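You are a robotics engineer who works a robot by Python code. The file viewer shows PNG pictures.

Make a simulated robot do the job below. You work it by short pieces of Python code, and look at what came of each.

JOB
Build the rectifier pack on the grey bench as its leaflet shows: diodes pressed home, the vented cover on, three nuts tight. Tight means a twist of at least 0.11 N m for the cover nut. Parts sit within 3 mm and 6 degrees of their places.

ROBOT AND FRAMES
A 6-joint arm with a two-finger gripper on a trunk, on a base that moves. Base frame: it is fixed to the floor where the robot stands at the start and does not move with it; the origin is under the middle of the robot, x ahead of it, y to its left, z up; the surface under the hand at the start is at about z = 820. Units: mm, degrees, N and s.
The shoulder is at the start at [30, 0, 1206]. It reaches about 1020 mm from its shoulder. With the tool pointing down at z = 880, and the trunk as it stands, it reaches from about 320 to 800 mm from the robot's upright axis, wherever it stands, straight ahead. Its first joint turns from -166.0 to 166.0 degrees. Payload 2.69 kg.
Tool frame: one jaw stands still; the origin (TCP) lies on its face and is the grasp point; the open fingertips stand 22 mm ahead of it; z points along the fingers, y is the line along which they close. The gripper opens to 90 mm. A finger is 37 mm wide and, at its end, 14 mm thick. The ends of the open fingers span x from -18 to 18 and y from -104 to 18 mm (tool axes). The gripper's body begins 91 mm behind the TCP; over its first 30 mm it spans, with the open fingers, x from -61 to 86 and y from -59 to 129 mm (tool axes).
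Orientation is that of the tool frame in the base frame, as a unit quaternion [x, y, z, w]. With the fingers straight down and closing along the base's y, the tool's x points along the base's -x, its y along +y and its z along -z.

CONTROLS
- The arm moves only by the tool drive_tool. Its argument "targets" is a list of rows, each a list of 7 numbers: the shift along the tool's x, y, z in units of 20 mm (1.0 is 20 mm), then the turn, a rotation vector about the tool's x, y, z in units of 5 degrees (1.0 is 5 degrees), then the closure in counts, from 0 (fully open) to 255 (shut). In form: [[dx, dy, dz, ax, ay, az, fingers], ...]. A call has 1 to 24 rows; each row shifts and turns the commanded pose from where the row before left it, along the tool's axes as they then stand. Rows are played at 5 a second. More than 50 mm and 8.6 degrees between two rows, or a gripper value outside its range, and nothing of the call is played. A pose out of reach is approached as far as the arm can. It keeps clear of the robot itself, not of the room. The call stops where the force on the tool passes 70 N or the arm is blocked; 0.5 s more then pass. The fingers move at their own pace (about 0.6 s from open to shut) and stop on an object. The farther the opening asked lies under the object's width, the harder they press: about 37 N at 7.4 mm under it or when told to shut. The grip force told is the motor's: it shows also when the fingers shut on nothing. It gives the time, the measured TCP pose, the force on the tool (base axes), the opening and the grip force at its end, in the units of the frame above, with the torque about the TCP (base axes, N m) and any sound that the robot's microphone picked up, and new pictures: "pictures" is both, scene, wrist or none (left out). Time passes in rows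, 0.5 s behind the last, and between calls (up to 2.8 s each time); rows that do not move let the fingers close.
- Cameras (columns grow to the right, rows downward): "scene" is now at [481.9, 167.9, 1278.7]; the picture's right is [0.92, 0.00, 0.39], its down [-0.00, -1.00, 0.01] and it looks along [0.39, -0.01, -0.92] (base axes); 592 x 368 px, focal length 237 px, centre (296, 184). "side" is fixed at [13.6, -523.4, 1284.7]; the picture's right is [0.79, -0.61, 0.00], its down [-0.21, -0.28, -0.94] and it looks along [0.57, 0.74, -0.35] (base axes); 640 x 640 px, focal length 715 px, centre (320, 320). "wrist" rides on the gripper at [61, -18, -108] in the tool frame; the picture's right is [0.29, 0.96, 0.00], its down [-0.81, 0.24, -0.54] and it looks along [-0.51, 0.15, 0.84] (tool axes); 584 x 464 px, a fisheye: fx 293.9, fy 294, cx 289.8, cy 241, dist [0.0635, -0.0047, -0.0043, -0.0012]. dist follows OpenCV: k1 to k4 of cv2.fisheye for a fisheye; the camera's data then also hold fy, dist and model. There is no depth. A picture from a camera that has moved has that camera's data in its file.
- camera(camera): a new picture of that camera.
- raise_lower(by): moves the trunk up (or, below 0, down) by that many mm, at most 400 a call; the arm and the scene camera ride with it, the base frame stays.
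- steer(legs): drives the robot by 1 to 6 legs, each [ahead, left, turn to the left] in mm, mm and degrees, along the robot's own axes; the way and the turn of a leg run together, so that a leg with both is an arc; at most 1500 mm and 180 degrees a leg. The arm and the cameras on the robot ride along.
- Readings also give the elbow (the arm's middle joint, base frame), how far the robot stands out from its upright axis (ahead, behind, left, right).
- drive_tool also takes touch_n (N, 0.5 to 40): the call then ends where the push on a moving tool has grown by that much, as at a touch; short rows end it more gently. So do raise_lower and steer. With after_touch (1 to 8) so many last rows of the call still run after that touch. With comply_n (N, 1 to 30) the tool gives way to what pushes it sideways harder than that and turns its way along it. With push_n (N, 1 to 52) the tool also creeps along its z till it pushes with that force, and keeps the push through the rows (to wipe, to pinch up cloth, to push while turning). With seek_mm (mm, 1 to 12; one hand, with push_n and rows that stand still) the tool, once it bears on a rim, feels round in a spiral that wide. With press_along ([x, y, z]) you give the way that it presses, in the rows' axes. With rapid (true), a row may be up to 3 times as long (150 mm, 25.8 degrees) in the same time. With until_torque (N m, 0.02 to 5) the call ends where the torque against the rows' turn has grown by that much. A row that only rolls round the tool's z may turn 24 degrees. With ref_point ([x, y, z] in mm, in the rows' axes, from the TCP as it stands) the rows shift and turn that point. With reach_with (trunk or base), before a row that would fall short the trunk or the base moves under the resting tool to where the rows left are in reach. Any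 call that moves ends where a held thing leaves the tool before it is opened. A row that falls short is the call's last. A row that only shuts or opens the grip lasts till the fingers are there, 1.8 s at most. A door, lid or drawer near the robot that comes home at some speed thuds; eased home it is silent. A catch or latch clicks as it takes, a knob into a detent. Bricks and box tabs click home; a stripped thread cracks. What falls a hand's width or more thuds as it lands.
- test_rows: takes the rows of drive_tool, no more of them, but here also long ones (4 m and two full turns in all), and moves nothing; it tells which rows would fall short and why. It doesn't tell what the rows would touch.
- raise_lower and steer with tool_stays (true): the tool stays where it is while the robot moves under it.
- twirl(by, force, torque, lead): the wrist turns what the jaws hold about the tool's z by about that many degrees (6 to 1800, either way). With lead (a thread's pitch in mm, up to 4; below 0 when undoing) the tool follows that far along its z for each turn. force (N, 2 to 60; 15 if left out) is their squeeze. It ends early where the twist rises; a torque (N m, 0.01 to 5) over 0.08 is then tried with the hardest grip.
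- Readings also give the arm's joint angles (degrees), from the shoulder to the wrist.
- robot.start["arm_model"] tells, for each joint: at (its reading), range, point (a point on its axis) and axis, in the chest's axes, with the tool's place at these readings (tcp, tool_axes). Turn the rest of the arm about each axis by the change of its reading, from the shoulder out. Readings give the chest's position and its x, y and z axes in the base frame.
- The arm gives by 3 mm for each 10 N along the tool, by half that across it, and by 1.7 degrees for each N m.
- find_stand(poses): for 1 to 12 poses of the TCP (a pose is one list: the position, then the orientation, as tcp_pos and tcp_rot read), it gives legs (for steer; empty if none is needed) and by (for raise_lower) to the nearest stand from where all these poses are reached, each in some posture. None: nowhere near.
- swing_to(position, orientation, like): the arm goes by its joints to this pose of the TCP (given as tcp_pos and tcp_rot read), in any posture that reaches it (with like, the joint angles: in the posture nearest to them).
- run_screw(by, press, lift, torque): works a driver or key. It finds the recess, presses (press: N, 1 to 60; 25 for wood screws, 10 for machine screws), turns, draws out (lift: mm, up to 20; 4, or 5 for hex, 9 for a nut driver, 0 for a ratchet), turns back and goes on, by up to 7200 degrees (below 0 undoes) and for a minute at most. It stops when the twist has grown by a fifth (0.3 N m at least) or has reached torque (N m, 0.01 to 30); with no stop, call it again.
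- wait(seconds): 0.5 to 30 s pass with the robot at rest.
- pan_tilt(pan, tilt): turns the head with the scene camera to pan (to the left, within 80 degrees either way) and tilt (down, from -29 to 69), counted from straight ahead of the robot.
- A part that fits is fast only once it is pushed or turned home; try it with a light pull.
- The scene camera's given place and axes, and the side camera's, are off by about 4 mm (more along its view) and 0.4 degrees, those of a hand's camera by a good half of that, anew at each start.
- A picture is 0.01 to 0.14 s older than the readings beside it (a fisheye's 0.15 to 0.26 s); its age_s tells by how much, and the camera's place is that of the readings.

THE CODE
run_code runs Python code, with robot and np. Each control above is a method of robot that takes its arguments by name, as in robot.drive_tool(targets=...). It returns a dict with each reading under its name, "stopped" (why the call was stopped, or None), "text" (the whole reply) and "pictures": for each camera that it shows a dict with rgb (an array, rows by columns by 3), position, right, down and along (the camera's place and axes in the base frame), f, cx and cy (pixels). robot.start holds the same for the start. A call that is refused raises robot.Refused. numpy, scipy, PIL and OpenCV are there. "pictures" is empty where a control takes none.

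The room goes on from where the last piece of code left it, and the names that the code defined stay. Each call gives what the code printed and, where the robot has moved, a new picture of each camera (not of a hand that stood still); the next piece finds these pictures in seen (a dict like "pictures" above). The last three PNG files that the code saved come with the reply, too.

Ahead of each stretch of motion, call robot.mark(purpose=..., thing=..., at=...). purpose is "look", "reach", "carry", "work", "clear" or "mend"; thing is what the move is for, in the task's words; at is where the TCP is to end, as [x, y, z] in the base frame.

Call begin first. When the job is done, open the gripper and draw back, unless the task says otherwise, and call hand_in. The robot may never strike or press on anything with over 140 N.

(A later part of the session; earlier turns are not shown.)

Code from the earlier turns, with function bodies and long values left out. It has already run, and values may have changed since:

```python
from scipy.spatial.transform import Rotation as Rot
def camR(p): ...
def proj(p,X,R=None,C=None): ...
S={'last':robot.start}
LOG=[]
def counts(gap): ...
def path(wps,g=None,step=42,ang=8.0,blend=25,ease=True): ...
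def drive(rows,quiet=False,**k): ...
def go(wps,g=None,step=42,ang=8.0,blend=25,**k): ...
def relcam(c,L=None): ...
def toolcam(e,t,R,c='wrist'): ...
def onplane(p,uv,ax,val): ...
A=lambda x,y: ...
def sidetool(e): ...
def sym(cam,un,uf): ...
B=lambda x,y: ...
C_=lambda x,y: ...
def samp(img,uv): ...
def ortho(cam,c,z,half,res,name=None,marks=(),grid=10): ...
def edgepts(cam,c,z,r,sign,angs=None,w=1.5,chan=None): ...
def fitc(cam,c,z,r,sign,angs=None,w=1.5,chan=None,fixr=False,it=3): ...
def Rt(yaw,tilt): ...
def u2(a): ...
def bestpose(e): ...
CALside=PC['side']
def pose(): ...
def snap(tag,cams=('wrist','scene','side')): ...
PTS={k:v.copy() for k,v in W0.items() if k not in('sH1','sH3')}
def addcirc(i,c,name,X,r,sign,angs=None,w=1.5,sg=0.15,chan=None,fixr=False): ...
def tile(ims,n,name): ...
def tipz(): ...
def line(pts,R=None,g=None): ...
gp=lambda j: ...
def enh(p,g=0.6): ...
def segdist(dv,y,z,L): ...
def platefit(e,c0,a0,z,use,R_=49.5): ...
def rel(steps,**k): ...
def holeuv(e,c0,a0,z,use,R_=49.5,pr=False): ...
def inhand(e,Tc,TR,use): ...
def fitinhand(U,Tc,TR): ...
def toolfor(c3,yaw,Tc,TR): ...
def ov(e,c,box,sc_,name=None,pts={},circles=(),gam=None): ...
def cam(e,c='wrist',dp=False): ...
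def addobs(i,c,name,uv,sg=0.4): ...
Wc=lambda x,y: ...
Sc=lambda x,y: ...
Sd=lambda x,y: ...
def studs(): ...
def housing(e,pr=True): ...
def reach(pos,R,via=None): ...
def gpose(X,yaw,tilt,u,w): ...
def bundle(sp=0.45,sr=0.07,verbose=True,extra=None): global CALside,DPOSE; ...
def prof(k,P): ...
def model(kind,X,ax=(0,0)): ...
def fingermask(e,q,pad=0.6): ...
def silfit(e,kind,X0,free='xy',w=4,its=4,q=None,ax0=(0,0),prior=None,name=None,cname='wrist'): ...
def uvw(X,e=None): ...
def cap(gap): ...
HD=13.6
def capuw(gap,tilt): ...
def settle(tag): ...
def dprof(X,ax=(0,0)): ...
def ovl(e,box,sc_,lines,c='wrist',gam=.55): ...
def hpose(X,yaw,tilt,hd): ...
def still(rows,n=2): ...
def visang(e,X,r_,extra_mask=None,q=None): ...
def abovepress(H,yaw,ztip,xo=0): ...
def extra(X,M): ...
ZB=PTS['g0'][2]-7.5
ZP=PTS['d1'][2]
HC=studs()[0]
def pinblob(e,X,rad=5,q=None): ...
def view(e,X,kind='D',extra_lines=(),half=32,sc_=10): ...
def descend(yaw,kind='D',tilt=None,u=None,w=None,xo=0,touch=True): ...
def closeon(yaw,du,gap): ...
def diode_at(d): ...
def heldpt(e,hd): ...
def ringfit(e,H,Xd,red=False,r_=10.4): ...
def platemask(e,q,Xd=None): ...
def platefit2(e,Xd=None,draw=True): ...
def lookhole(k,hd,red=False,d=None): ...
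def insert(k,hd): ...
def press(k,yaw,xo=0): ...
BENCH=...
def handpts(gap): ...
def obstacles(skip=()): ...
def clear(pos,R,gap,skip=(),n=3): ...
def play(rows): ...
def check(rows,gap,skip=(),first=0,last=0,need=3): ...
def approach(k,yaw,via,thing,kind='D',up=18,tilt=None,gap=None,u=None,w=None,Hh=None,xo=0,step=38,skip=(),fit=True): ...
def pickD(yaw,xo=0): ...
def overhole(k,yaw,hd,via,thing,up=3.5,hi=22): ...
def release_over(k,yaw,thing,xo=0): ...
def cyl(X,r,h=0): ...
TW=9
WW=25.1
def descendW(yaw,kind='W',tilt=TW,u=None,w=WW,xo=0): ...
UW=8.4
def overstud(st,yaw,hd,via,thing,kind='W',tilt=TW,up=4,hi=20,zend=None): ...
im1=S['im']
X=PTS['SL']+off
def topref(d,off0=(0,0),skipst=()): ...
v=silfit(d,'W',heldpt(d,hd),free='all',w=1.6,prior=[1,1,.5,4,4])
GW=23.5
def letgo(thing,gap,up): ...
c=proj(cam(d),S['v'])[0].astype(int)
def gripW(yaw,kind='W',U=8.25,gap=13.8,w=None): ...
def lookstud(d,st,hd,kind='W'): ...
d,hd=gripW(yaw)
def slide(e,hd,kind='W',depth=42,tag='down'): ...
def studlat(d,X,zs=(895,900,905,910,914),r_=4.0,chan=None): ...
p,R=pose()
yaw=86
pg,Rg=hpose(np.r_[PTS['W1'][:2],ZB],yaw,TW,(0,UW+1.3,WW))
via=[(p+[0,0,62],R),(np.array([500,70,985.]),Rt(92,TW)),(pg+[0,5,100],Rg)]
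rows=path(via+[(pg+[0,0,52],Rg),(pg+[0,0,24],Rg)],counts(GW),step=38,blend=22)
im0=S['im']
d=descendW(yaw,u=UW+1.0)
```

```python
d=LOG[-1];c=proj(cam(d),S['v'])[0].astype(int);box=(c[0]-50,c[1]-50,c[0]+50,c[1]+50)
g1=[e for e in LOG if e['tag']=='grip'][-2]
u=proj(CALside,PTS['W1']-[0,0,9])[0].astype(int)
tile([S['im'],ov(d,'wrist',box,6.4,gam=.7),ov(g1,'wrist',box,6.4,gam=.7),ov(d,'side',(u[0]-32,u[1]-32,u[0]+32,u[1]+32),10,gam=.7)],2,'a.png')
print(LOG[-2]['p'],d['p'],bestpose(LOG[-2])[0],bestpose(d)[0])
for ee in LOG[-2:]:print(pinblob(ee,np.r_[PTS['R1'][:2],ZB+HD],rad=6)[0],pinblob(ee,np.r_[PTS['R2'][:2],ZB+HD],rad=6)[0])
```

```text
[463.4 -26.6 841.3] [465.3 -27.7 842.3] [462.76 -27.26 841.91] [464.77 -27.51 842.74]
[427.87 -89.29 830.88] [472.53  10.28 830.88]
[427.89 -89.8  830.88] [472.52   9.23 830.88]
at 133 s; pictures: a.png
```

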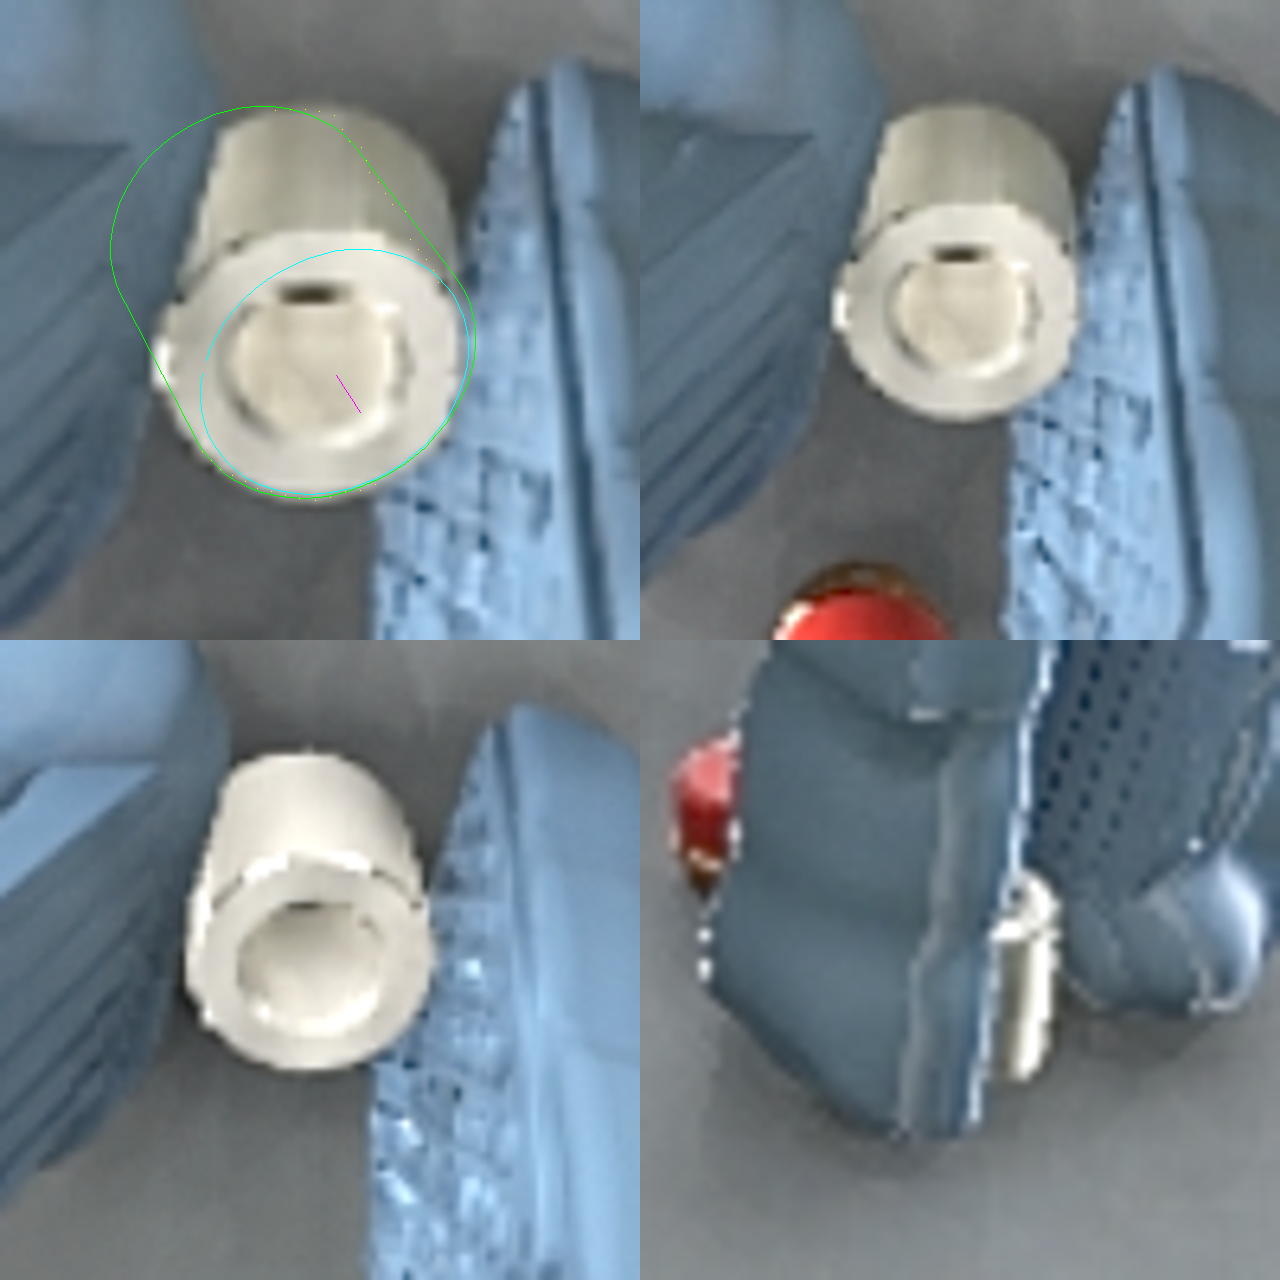

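```python
def axfor(yaw,t):
    a=np.cross([0,0,1.],u2(yaw-90))*t;return (a[0],a[1])
ims=[]
for t in(5,9):
    v=silfit(d,'W',heldpt(d,[0.9,8.4,6.6]),free='all',w=1.5,ax0=axfor(yaw,t),prior=[1,1,.4,4,4]);print(uvw(v),v[3:]);ims.append(S['im'])
tile(ims,2,'a.png')
```

```text
fit [472.64 -30.22 836.09   0.86   5.37] n 32 med 0.11
[2.14 8.05 6.66] [0.86 5.37]
fit [472.7  -30.24 836.09   0.94   5.64] n 32 med 0.14
[2.15 8.11 6.65] [0.94 5.64]
at 133 s; pictures: a.png
```

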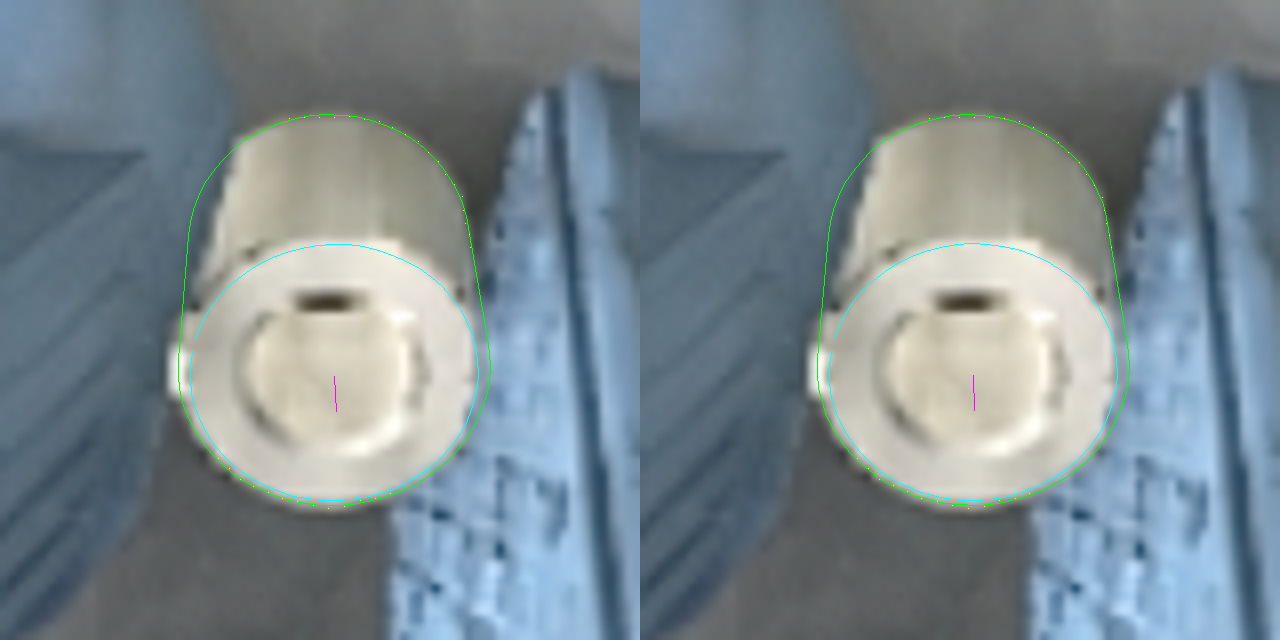

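```python
def topface(d,X,ax=(0,0),r_=8.3,angs=None):
    q=cam(d);Rm=Rot.from_rotvec(np.radians([ax[0],ax[1],0]));p_,R_=bestpose(d)
    q2=toolcam(d,Rm.inv().apply(np.array(q['position'])-X),Rm.inv()*Rot.from_matrix(camR(q)),'wrist')
    return q2,Rm
for e_,X,ax,nm in((g1,heldpt(g1,[0.8,8.21,6.66]),(0,0),'ref'),(d,v[:3],v[3:],'now')):
    q2,Rm=topface(e_,X,ax);yw=122 if nm=='ref' else yaw
    f1=fitc(q2,[0,0],-0.5,8.4,-1,np.arange(yw-110,yw+75,4),w=1.2);f2=fitc(q2,[0,0],0,5.3,0,np.arange(0,360,6),w=0.9)
    print(nm,[(np.round(uvw(X+Rm.apply([*f[0],0]),e_),2),round(f[1],2),round(f[2],2)) for f in(f1,f2)])
bot=v[:3]-18*Rot.from_rotvec(np.radians([v[3],v[4],0])).apply([0,0,1]);print('bottom',uvw(bot,d))
```

```text
ref [(array([1.24, 8.47, 6.66]), np.float64(8.78), np.float64(0.11)), (array([0.82, 8.48, 6.66]), np.float64(5.31), np.float64(0.1))]
now [(array([2.25, 8.27, 6.67]), np.float64(8.42), np.float64(0.1)), (array([2.59, 7.85, 6.63]), np.float64(4.83), np.float64(0.16))]
bottom [ 1.99  6.33 24.57]
at 133 s; pictures: none, as the robot has not moved
```

```python
del BENCH['W1'];hd=np.array([2.15,8.75,5.77])
p,R=pose();yaw=86
d=overstud('SR',yaw,hd,lambda pg,Rg:[(p+[0,0,50],R),(np.array([466,25,965.]),Rt(yaw,5)),(np.array([467,85,pg[2]+22]),Rg)],'white spacer',tilt=3)
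v=silfit(d,'W',heldpt(d,hd),free='all',w=1.5,prior=[1,1,.4,4,4]);print('in hand',uvw(v));im1=S['im']
X=PTS['SR'];c=proj(cam(d),X-[0,0,12])[0].astype(int)
tile([im1,ovl(d,(c[0]-53,c[1]-53,c[0]+53,c[1]+53),6,[cyl(X,4),cyl(X,4.55,56),cyl(X,4,22),cyl(v[:3],4.5,18)],gam=.8)],2,'a.png')
u=proj(CALside,X)[0].astype(int);ovl(d,(u[0]-32,u[1]-40,u[0]+32,u[1]+24),12,[cyl(X,4),cyl(v[:3],8.5),cyl(v[:3],8.5,18)],c='side',gam=.8).save('b.png')
```

```text
rows 11 least clearance (6.9, 'SR', 8) every row is in reach
None 15.6 [13.8, 26.2, 0.0, 135.7, -1.2, 21.2, -98.6]
fit [474.74 121.13 964.03   0.28   0.41] n 32 med 0.11
in hand [2.02 8.93 5.77]
at 135 s; pictures: scene, wrist, side, a.png, b.png
```

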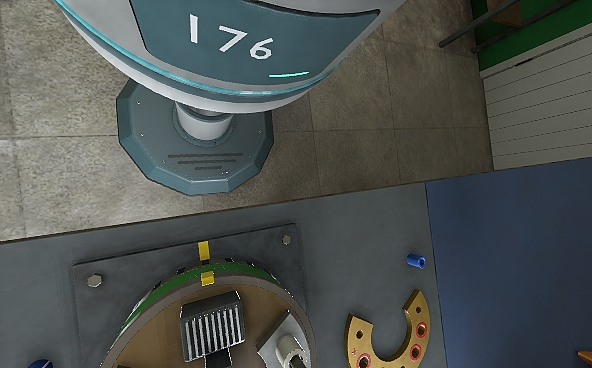

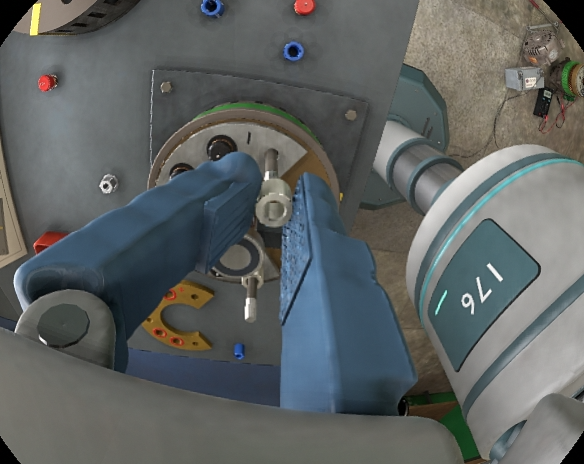

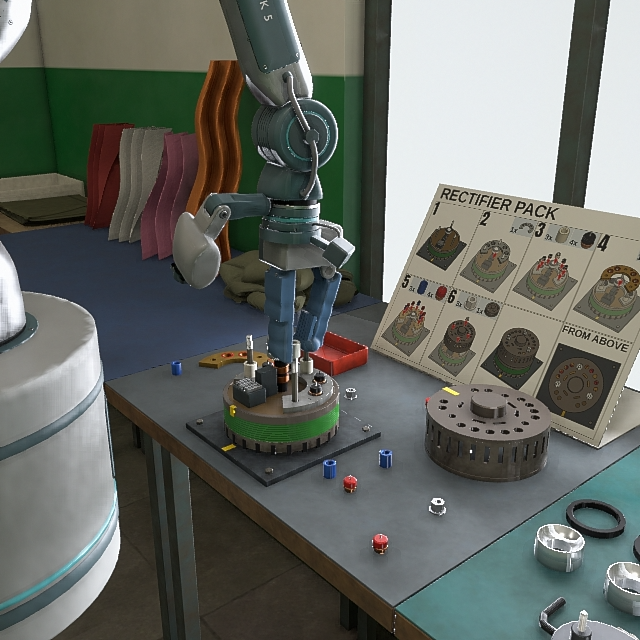

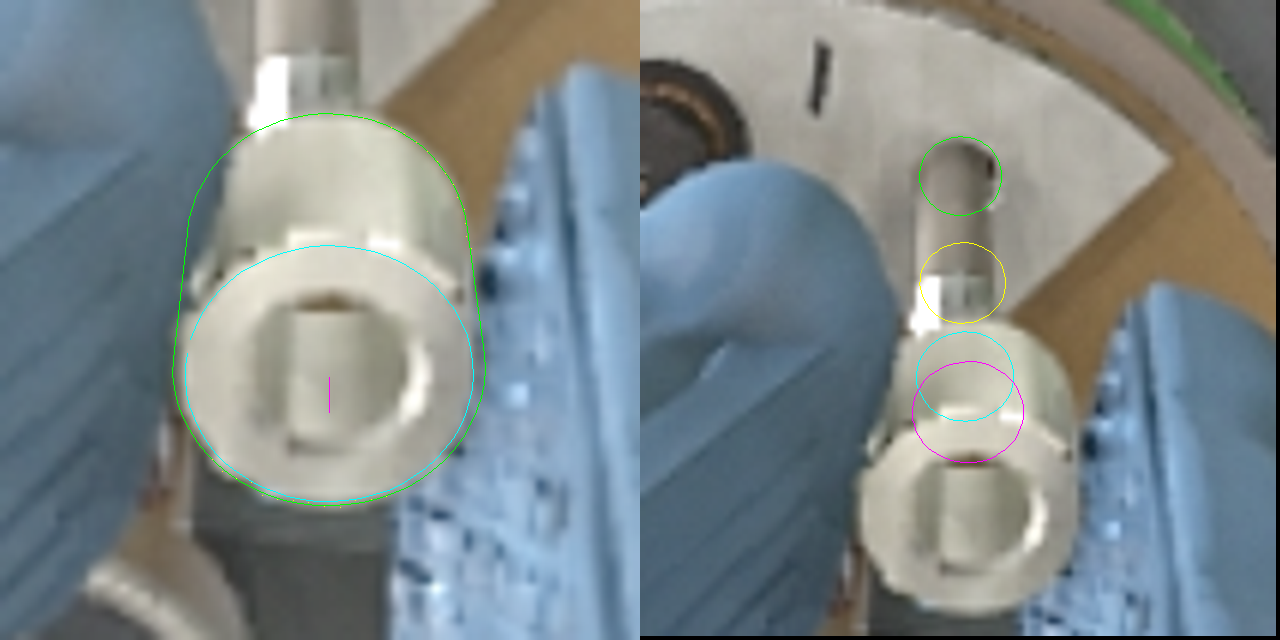

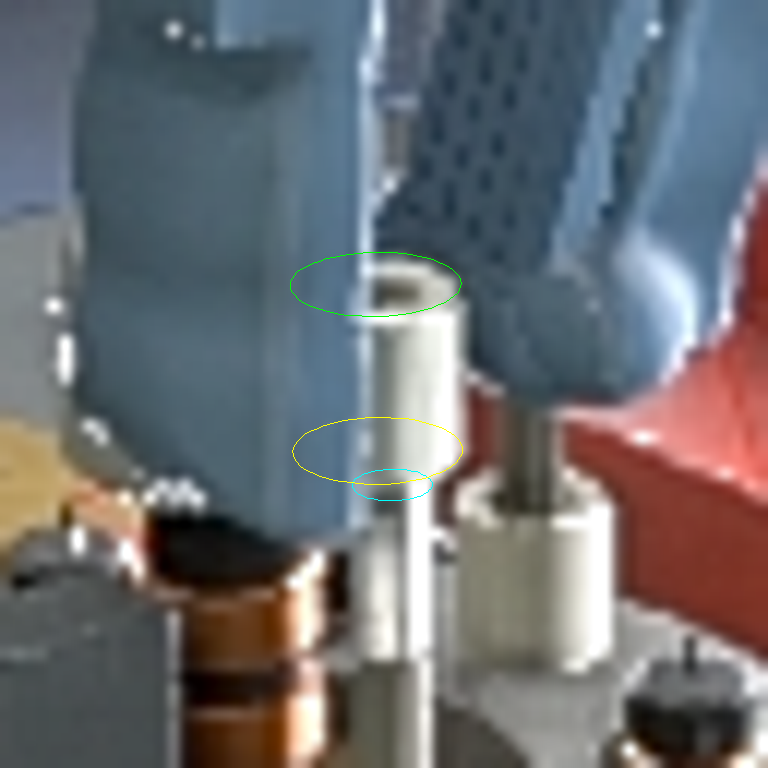

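```python
print(studlat(d,PTS['SR'],zs=(892,897,902,907,912)))
o=topref(d,(0.5,0.3))
q=cam(d)
f=fitc(q,HC,PTS['RIM'][2],68.2,1,np.r_[np.arange(195,335,3)],w=2,chan=[-1,0,1],fixr=True);print('rim',f[0]-PTS['RIM'][:2],f[1:])
f=fitc(q,PTS['d1'][:2],ZP,10.4,1,np.arange(190,340,5),w=1.8,fixr=True);print('d1',f[0]-PTS['d1'][:2],f[1:])
f=fitc(q,PTS['SR'][:2],ZP,4.55,1,np.arange(180,350,5),w=1.3,fixr=True);print('hole',f[0]-PTS['SR'][:2],f[1:])
ims=[]
for k in('SL','bolt1','bolt3'):
    Y=PTS[k];c=proj(cam(d),Y)[0].astype(int);h=20
    ims.append(ovl(d,(c[0]-h,c[1]-h,c[0]+h,c[1]+h),200/h,[cyl(Y,3 if k=='SL' else 5)],gam=1))
tile(ims,3,'a.png')
```

```text
(array([ 0.98,  0.22, -0.  ]), [(892, np.float64(-3.5), np.float64(4.0)), (897, np.float64(-2.75), np.float64(4.6)), (902, np.float64(-2.9), np.float64(4.6)), (907, np.float64(-3.05), np.float64(4.55)), (912, np.float64(-3.05), np.float64(4.45))])
bearing [0.41 1.07] 14.66 0.1 47
bearing [0.37 0.94] 9.65 0.1 42
rim [0.48 0.69] (68.2, np.float64(0.14763468219381082), 45)
d1 [-0.11  1.47] (10.4, np.float64(0.05618652931087009), 30)
hole [0.56 0.43] (4.55, np.float64(0.13230271045447495), 34)
at 135 s; pictures: a.png
```

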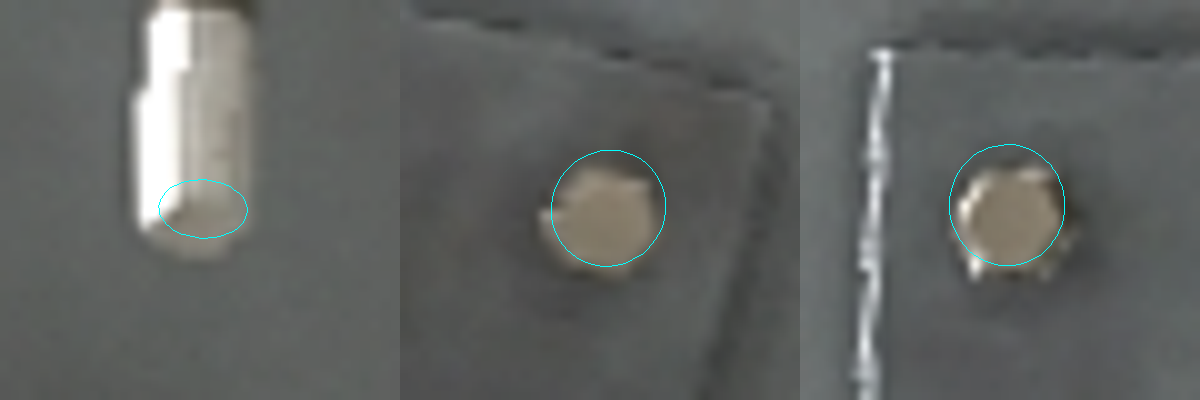

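```python
r,d=slide([1.25,-0.95],hd,depth=44)
```

```text
stopped in row 11: the force on the tool changed by as much as was asked; the commanded pose now lies on the row's line, as far along as the tool got [-0.8, 0.5, -0.3] 15.6 down 25.705650991738707
fit [476.07 119.09 938.72   0.58   0.28] n 31 med 0.1
[1.82 8.39 5.71]
at 138 s; pictures: scene, wrist, side, a.png
```

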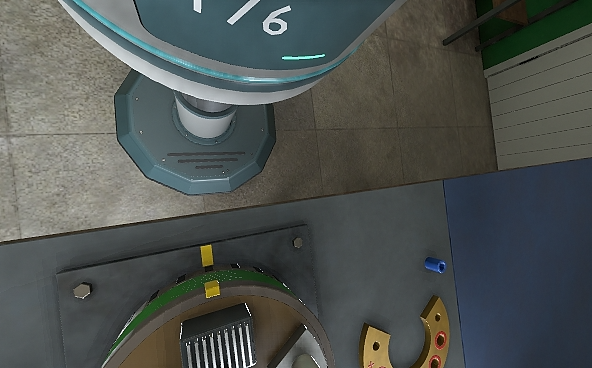

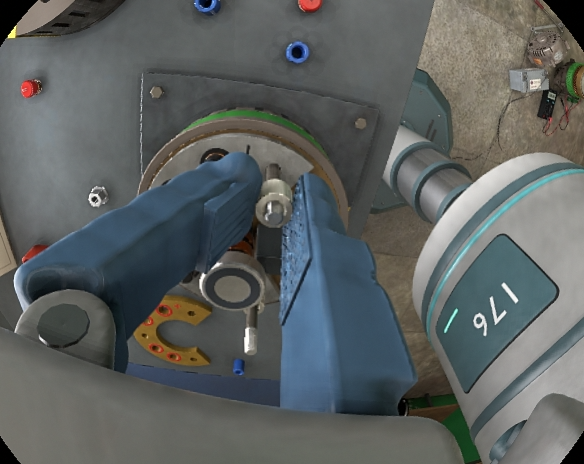

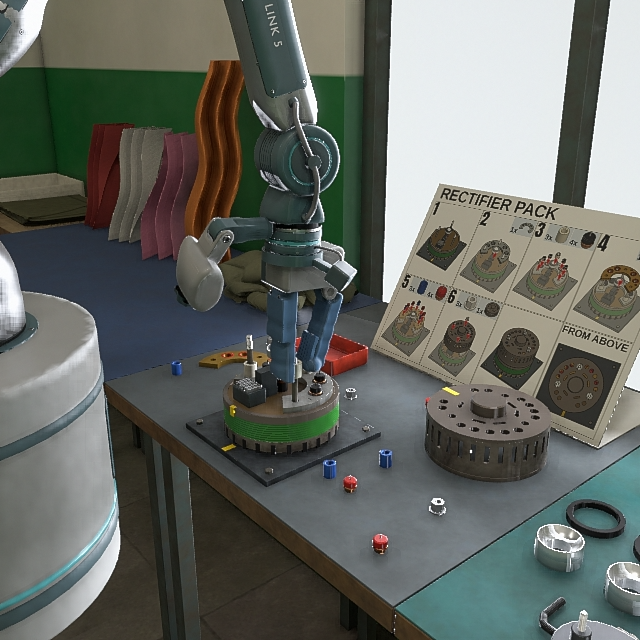

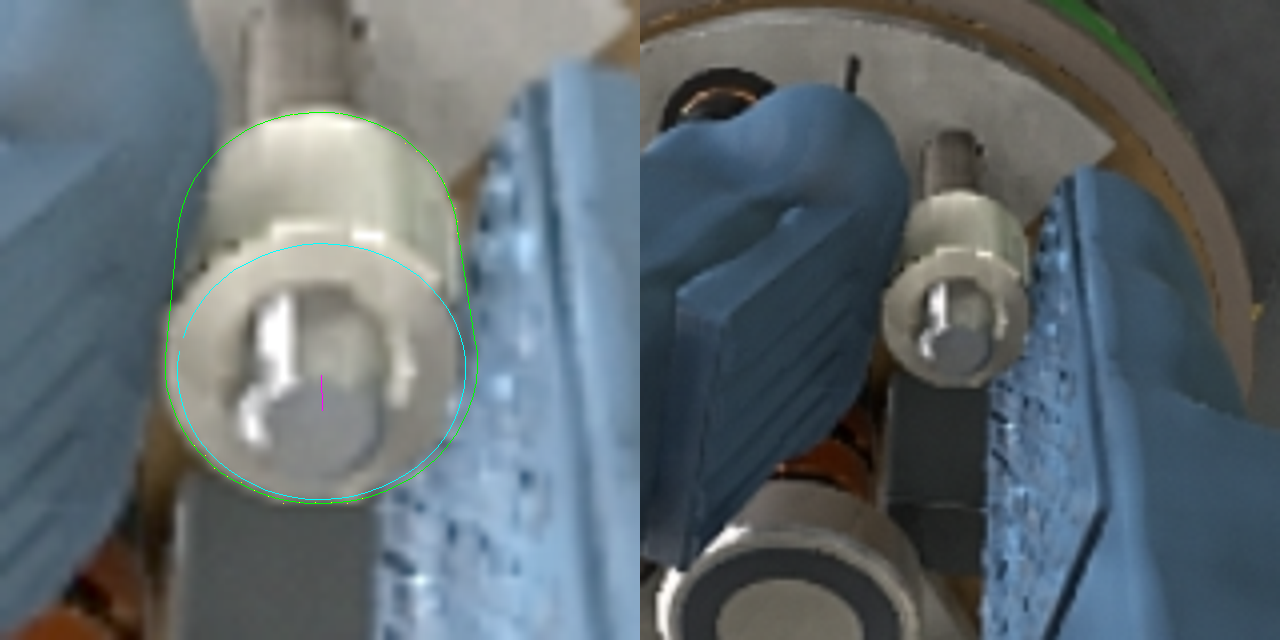

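```python
g=S['g'];z0=pose()[0][2]
r=rel([(-0.6,0.5,-0.3,g),(0,0,-1.5,g),(0,0,-2.5,g)]+[(0,0,-4.6,g)]*3+[(0,0,0,g)]*2,touch_n=3,quiet=True)
print(r['stopped'],r['contact_force'],r['finger_gap'],'down',z0-pose()[0][2])
d=snap('downSR');c=proj(cam(d),heldpt(d,hd))[0].astype(int);ov(d,'wrist',(c[0]-80,c[1]-80,c[0]+80,c[1]+80),4,name='a.png',gam=.7)
```

```text
None [0.2, 0.3, 0.9] 15.6 down 18.63018773643455
at 140 s; pictures: scene, wrist, side, a.png
```

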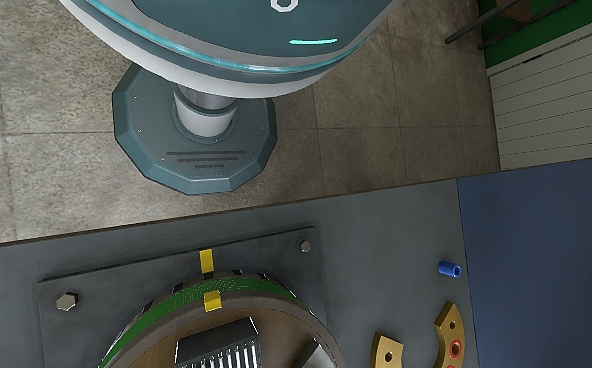

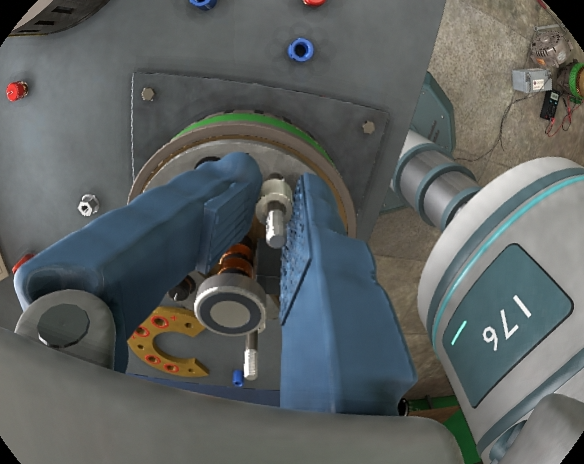

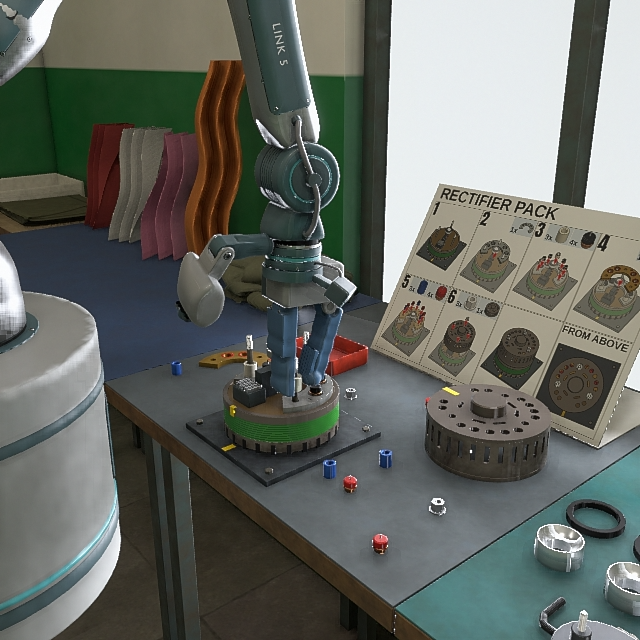

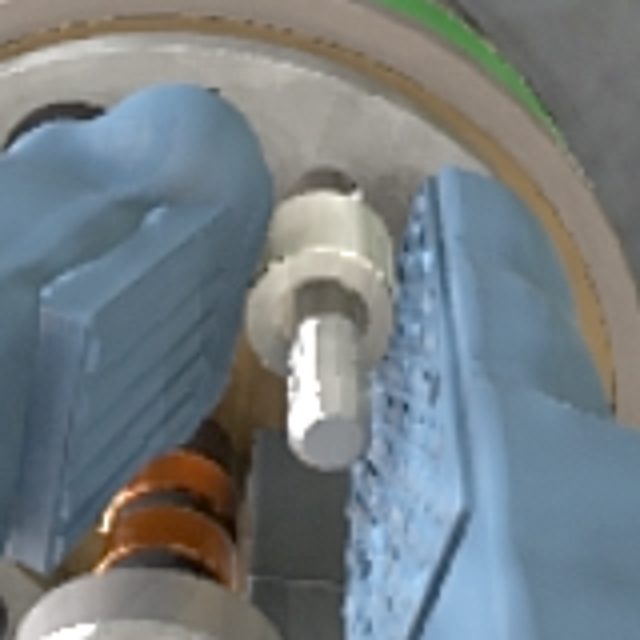

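```python
letgo('white spacer',GW,50);S['more']['spSR']=(PTS['SR'][:2],8.5,ZP,ZP+18)
import linecache
keys=[k for k in linecache.cache if k.startswith('code')];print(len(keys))
src={k:''.join(linecache.cache[k][2]) for k in keys}
idx=[int(k[4:]) for k in keys if 'counts(32.8)' in src[k]];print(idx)
i0=idx[0]
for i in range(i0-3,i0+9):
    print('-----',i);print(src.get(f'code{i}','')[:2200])
```

```text
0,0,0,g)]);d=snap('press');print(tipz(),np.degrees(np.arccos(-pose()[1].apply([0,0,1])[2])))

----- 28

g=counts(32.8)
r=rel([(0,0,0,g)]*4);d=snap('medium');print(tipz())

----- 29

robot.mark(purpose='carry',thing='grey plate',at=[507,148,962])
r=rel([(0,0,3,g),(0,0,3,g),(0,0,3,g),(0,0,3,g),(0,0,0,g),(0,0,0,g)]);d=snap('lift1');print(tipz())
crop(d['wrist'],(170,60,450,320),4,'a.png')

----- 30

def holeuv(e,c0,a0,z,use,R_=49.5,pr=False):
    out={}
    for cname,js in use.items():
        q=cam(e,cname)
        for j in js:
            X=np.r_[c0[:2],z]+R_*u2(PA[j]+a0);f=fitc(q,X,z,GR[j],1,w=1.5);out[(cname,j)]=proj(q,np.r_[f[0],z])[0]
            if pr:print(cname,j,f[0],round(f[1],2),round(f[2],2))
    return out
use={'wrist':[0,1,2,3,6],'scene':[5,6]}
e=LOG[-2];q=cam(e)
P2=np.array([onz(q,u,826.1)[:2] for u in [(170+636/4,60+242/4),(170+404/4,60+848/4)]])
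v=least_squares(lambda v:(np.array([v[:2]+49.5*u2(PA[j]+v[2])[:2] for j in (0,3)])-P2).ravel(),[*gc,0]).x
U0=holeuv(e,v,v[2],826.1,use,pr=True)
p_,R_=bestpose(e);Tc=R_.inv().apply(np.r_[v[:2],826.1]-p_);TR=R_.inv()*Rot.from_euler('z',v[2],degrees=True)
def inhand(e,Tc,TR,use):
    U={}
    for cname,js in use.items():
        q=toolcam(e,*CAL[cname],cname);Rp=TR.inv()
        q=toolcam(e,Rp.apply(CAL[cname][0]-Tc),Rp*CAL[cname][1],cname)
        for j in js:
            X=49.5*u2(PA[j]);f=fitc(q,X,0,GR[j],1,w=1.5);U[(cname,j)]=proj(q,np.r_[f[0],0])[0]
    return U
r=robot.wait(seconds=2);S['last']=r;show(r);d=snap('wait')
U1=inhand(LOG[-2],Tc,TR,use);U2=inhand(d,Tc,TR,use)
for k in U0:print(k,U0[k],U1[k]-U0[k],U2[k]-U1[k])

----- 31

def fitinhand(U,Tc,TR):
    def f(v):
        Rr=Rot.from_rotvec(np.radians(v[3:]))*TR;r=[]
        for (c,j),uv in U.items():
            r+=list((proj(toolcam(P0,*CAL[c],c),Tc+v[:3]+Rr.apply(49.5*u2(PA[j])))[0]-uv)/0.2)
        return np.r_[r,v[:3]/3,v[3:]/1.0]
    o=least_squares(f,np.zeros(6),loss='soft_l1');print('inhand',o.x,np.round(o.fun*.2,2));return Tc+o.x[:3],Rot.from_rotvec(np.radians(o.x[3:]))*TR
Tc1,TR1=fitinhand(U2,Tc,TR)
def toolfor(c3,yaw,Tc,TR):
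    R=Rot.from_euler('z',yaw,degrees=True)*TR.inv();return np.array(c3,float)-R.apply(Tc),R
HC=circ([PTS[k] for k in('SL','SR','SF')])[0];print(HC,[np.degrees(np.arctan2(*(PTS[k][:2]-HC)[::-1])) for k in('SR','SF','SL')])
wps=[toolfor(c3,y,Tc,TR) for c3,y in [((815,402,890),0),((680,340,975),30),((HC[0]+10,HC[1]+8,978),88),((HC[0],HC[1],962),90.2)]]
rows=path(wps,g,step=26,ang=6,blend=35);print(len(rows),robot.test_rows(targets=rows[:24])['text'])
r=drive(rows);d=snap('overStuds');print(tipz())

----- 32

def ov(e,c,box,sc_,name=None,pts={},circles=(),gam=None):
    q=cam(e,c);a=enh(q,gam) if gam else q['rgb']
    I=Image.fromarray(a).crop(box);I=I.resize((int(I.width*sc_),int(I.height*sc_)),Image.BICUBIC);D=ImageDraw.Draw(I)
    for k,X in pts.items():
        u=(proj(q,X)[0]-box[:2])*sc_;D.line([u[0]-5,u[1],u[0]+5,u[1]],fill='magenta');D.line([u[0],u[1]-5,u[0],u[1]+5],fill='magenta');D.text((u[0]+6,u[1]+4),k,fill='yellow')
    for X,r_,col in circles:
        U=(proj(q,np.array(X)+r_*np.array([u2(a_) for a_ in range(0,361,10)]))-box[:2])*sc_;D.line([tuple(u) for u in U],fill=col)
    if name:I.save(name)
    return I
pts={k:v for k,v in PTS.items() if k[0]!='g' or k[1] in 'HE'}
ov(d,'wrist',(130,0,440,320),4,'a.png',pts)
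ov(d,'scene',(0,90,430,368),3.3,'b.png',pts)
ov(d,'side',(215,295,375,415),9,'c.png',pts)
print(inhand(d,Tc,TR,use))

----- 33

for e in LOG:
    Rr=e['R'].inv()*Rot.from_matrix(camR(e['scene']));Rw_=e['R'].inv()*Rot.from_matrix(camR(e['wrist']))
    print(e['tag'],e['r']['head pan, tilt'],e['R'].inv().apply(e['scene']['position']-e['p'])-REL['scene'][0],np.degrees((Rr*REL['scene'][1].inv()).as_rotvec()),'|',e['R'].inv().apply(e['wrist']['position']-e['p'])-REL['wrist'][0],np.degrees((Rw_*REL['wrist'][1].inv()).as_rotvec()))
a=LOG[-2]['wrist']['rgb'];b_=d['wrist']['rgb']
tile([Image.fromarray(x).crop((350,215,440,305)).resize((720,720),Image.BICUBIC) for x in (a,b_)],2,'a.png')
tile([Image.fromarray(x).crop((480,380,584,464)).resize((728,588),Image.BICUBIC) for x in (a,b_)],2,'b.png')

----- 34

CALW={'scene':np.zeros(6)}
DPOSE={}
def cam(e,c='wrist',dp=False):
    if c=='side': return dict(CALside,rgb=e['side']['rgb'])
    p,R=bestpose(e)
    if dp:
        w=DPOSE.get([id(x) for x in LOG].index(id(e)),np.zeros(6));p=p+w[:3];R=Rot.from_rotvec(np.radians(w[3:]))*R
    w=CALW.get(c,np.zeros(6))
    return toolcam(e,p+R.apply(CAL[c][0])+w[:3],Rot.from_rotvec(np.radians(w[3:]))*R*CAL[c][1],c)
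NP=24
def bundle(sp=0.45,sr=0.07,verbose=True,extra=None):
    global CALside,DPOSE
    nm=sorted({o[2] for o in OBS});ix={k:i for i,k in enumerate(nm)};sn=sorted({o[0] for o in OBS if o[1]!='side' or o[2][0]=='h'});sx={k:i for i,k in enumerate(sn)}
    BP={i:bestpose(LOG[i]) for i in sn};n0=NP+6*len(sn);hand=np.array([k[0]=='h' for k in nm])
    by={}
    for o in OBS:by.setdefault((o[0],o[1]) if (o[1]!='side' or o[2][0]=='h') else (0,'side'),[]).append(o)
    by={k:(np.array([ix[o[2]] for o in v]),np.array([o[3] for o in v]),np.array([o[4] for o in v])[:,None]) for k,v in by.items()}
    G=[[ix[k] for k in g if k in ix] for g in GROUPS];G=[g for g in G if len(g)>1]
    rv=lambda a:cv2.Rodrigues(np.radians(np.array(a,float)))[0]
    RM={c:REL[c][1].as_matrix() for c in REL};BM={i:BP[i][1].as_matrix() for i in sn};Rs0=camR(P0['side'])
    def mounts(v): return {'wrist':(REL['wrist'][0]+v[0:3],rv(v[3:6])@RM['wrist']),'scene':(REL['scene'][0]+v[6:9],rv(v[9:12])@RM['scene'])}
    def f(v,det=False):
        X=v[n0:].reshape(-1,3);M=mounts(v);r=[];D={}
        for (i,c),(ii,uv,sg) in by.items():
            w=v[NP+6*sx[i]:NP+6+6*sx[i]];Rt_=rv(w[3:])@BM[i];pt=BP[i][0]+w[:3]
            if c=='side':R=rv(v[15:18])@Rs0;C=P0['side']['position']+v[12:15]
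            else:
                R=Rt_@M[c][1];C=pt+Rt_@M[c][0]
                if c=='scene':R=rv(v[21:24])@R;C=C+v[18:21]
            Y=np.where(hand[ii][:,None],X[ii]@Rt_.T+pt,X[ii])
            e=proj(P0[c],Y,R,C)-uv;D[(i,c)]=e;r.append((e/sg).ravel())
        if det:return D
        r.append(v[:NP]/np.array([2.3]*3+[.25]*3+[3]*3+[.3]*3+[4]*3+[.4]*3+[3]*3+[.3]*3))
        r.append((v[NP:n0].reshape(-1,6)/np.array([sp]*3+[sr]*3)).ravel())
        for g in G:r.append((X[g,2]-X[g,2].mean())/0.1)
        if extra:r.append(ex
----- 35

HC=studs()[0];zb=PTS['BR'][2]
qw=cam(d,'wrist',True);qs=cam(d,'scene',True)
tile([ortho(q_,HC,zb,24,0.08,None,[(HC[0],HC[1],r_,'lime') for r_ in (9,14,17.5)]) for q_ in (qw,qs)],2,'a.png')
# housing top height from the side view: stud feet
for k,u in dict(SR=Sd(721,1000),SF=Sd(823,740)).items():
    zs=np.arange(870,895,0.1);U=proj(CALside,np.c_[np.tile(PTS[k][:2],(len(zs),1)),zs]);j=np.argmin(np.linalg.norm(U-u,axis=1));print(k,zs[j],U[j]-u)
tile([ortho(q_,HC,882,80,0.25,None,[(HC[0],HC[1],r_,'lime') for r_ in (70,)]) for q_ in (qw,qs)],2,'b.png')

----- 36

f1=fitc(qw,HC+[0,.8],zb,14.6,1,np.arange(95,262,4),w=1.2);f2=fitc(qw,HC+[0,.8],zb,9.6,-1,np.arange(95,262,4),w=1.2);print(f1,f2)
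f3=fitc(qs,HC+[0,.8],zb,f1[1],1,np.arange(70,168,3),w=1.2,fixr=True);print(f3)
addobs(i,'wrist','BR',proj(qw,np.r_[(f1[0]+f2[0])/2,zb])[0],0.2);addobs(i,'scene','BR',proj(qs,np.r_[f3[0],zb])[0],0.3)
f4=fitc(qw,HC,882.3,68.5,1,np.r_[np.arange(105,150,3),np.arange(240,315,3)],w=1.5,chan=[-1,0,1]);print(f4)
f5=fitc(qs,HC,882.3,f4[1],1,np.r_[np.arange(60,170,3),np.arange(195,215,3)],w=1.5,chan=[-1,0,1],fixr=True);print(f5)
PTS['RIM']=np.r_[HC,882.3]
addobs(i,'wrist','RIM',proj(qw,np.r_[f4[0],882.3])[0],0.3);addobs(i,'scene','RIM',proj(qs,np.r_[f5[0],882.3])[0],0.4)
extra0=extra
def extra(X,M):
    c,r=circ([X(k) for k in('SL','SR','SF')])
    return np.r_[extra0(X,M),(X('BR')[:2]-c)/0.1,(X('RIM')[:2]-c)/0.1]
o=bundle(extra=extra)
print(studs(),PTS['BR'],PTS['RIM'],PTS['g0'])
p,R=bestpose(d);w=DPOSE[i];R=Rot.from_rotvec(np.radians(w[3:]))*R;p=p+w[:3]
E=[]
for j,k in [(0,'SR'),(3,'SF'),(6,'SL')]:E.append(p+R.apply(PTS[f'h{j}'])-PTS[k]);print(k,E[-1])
at 141 s; pictures: scene, wrist, side
```

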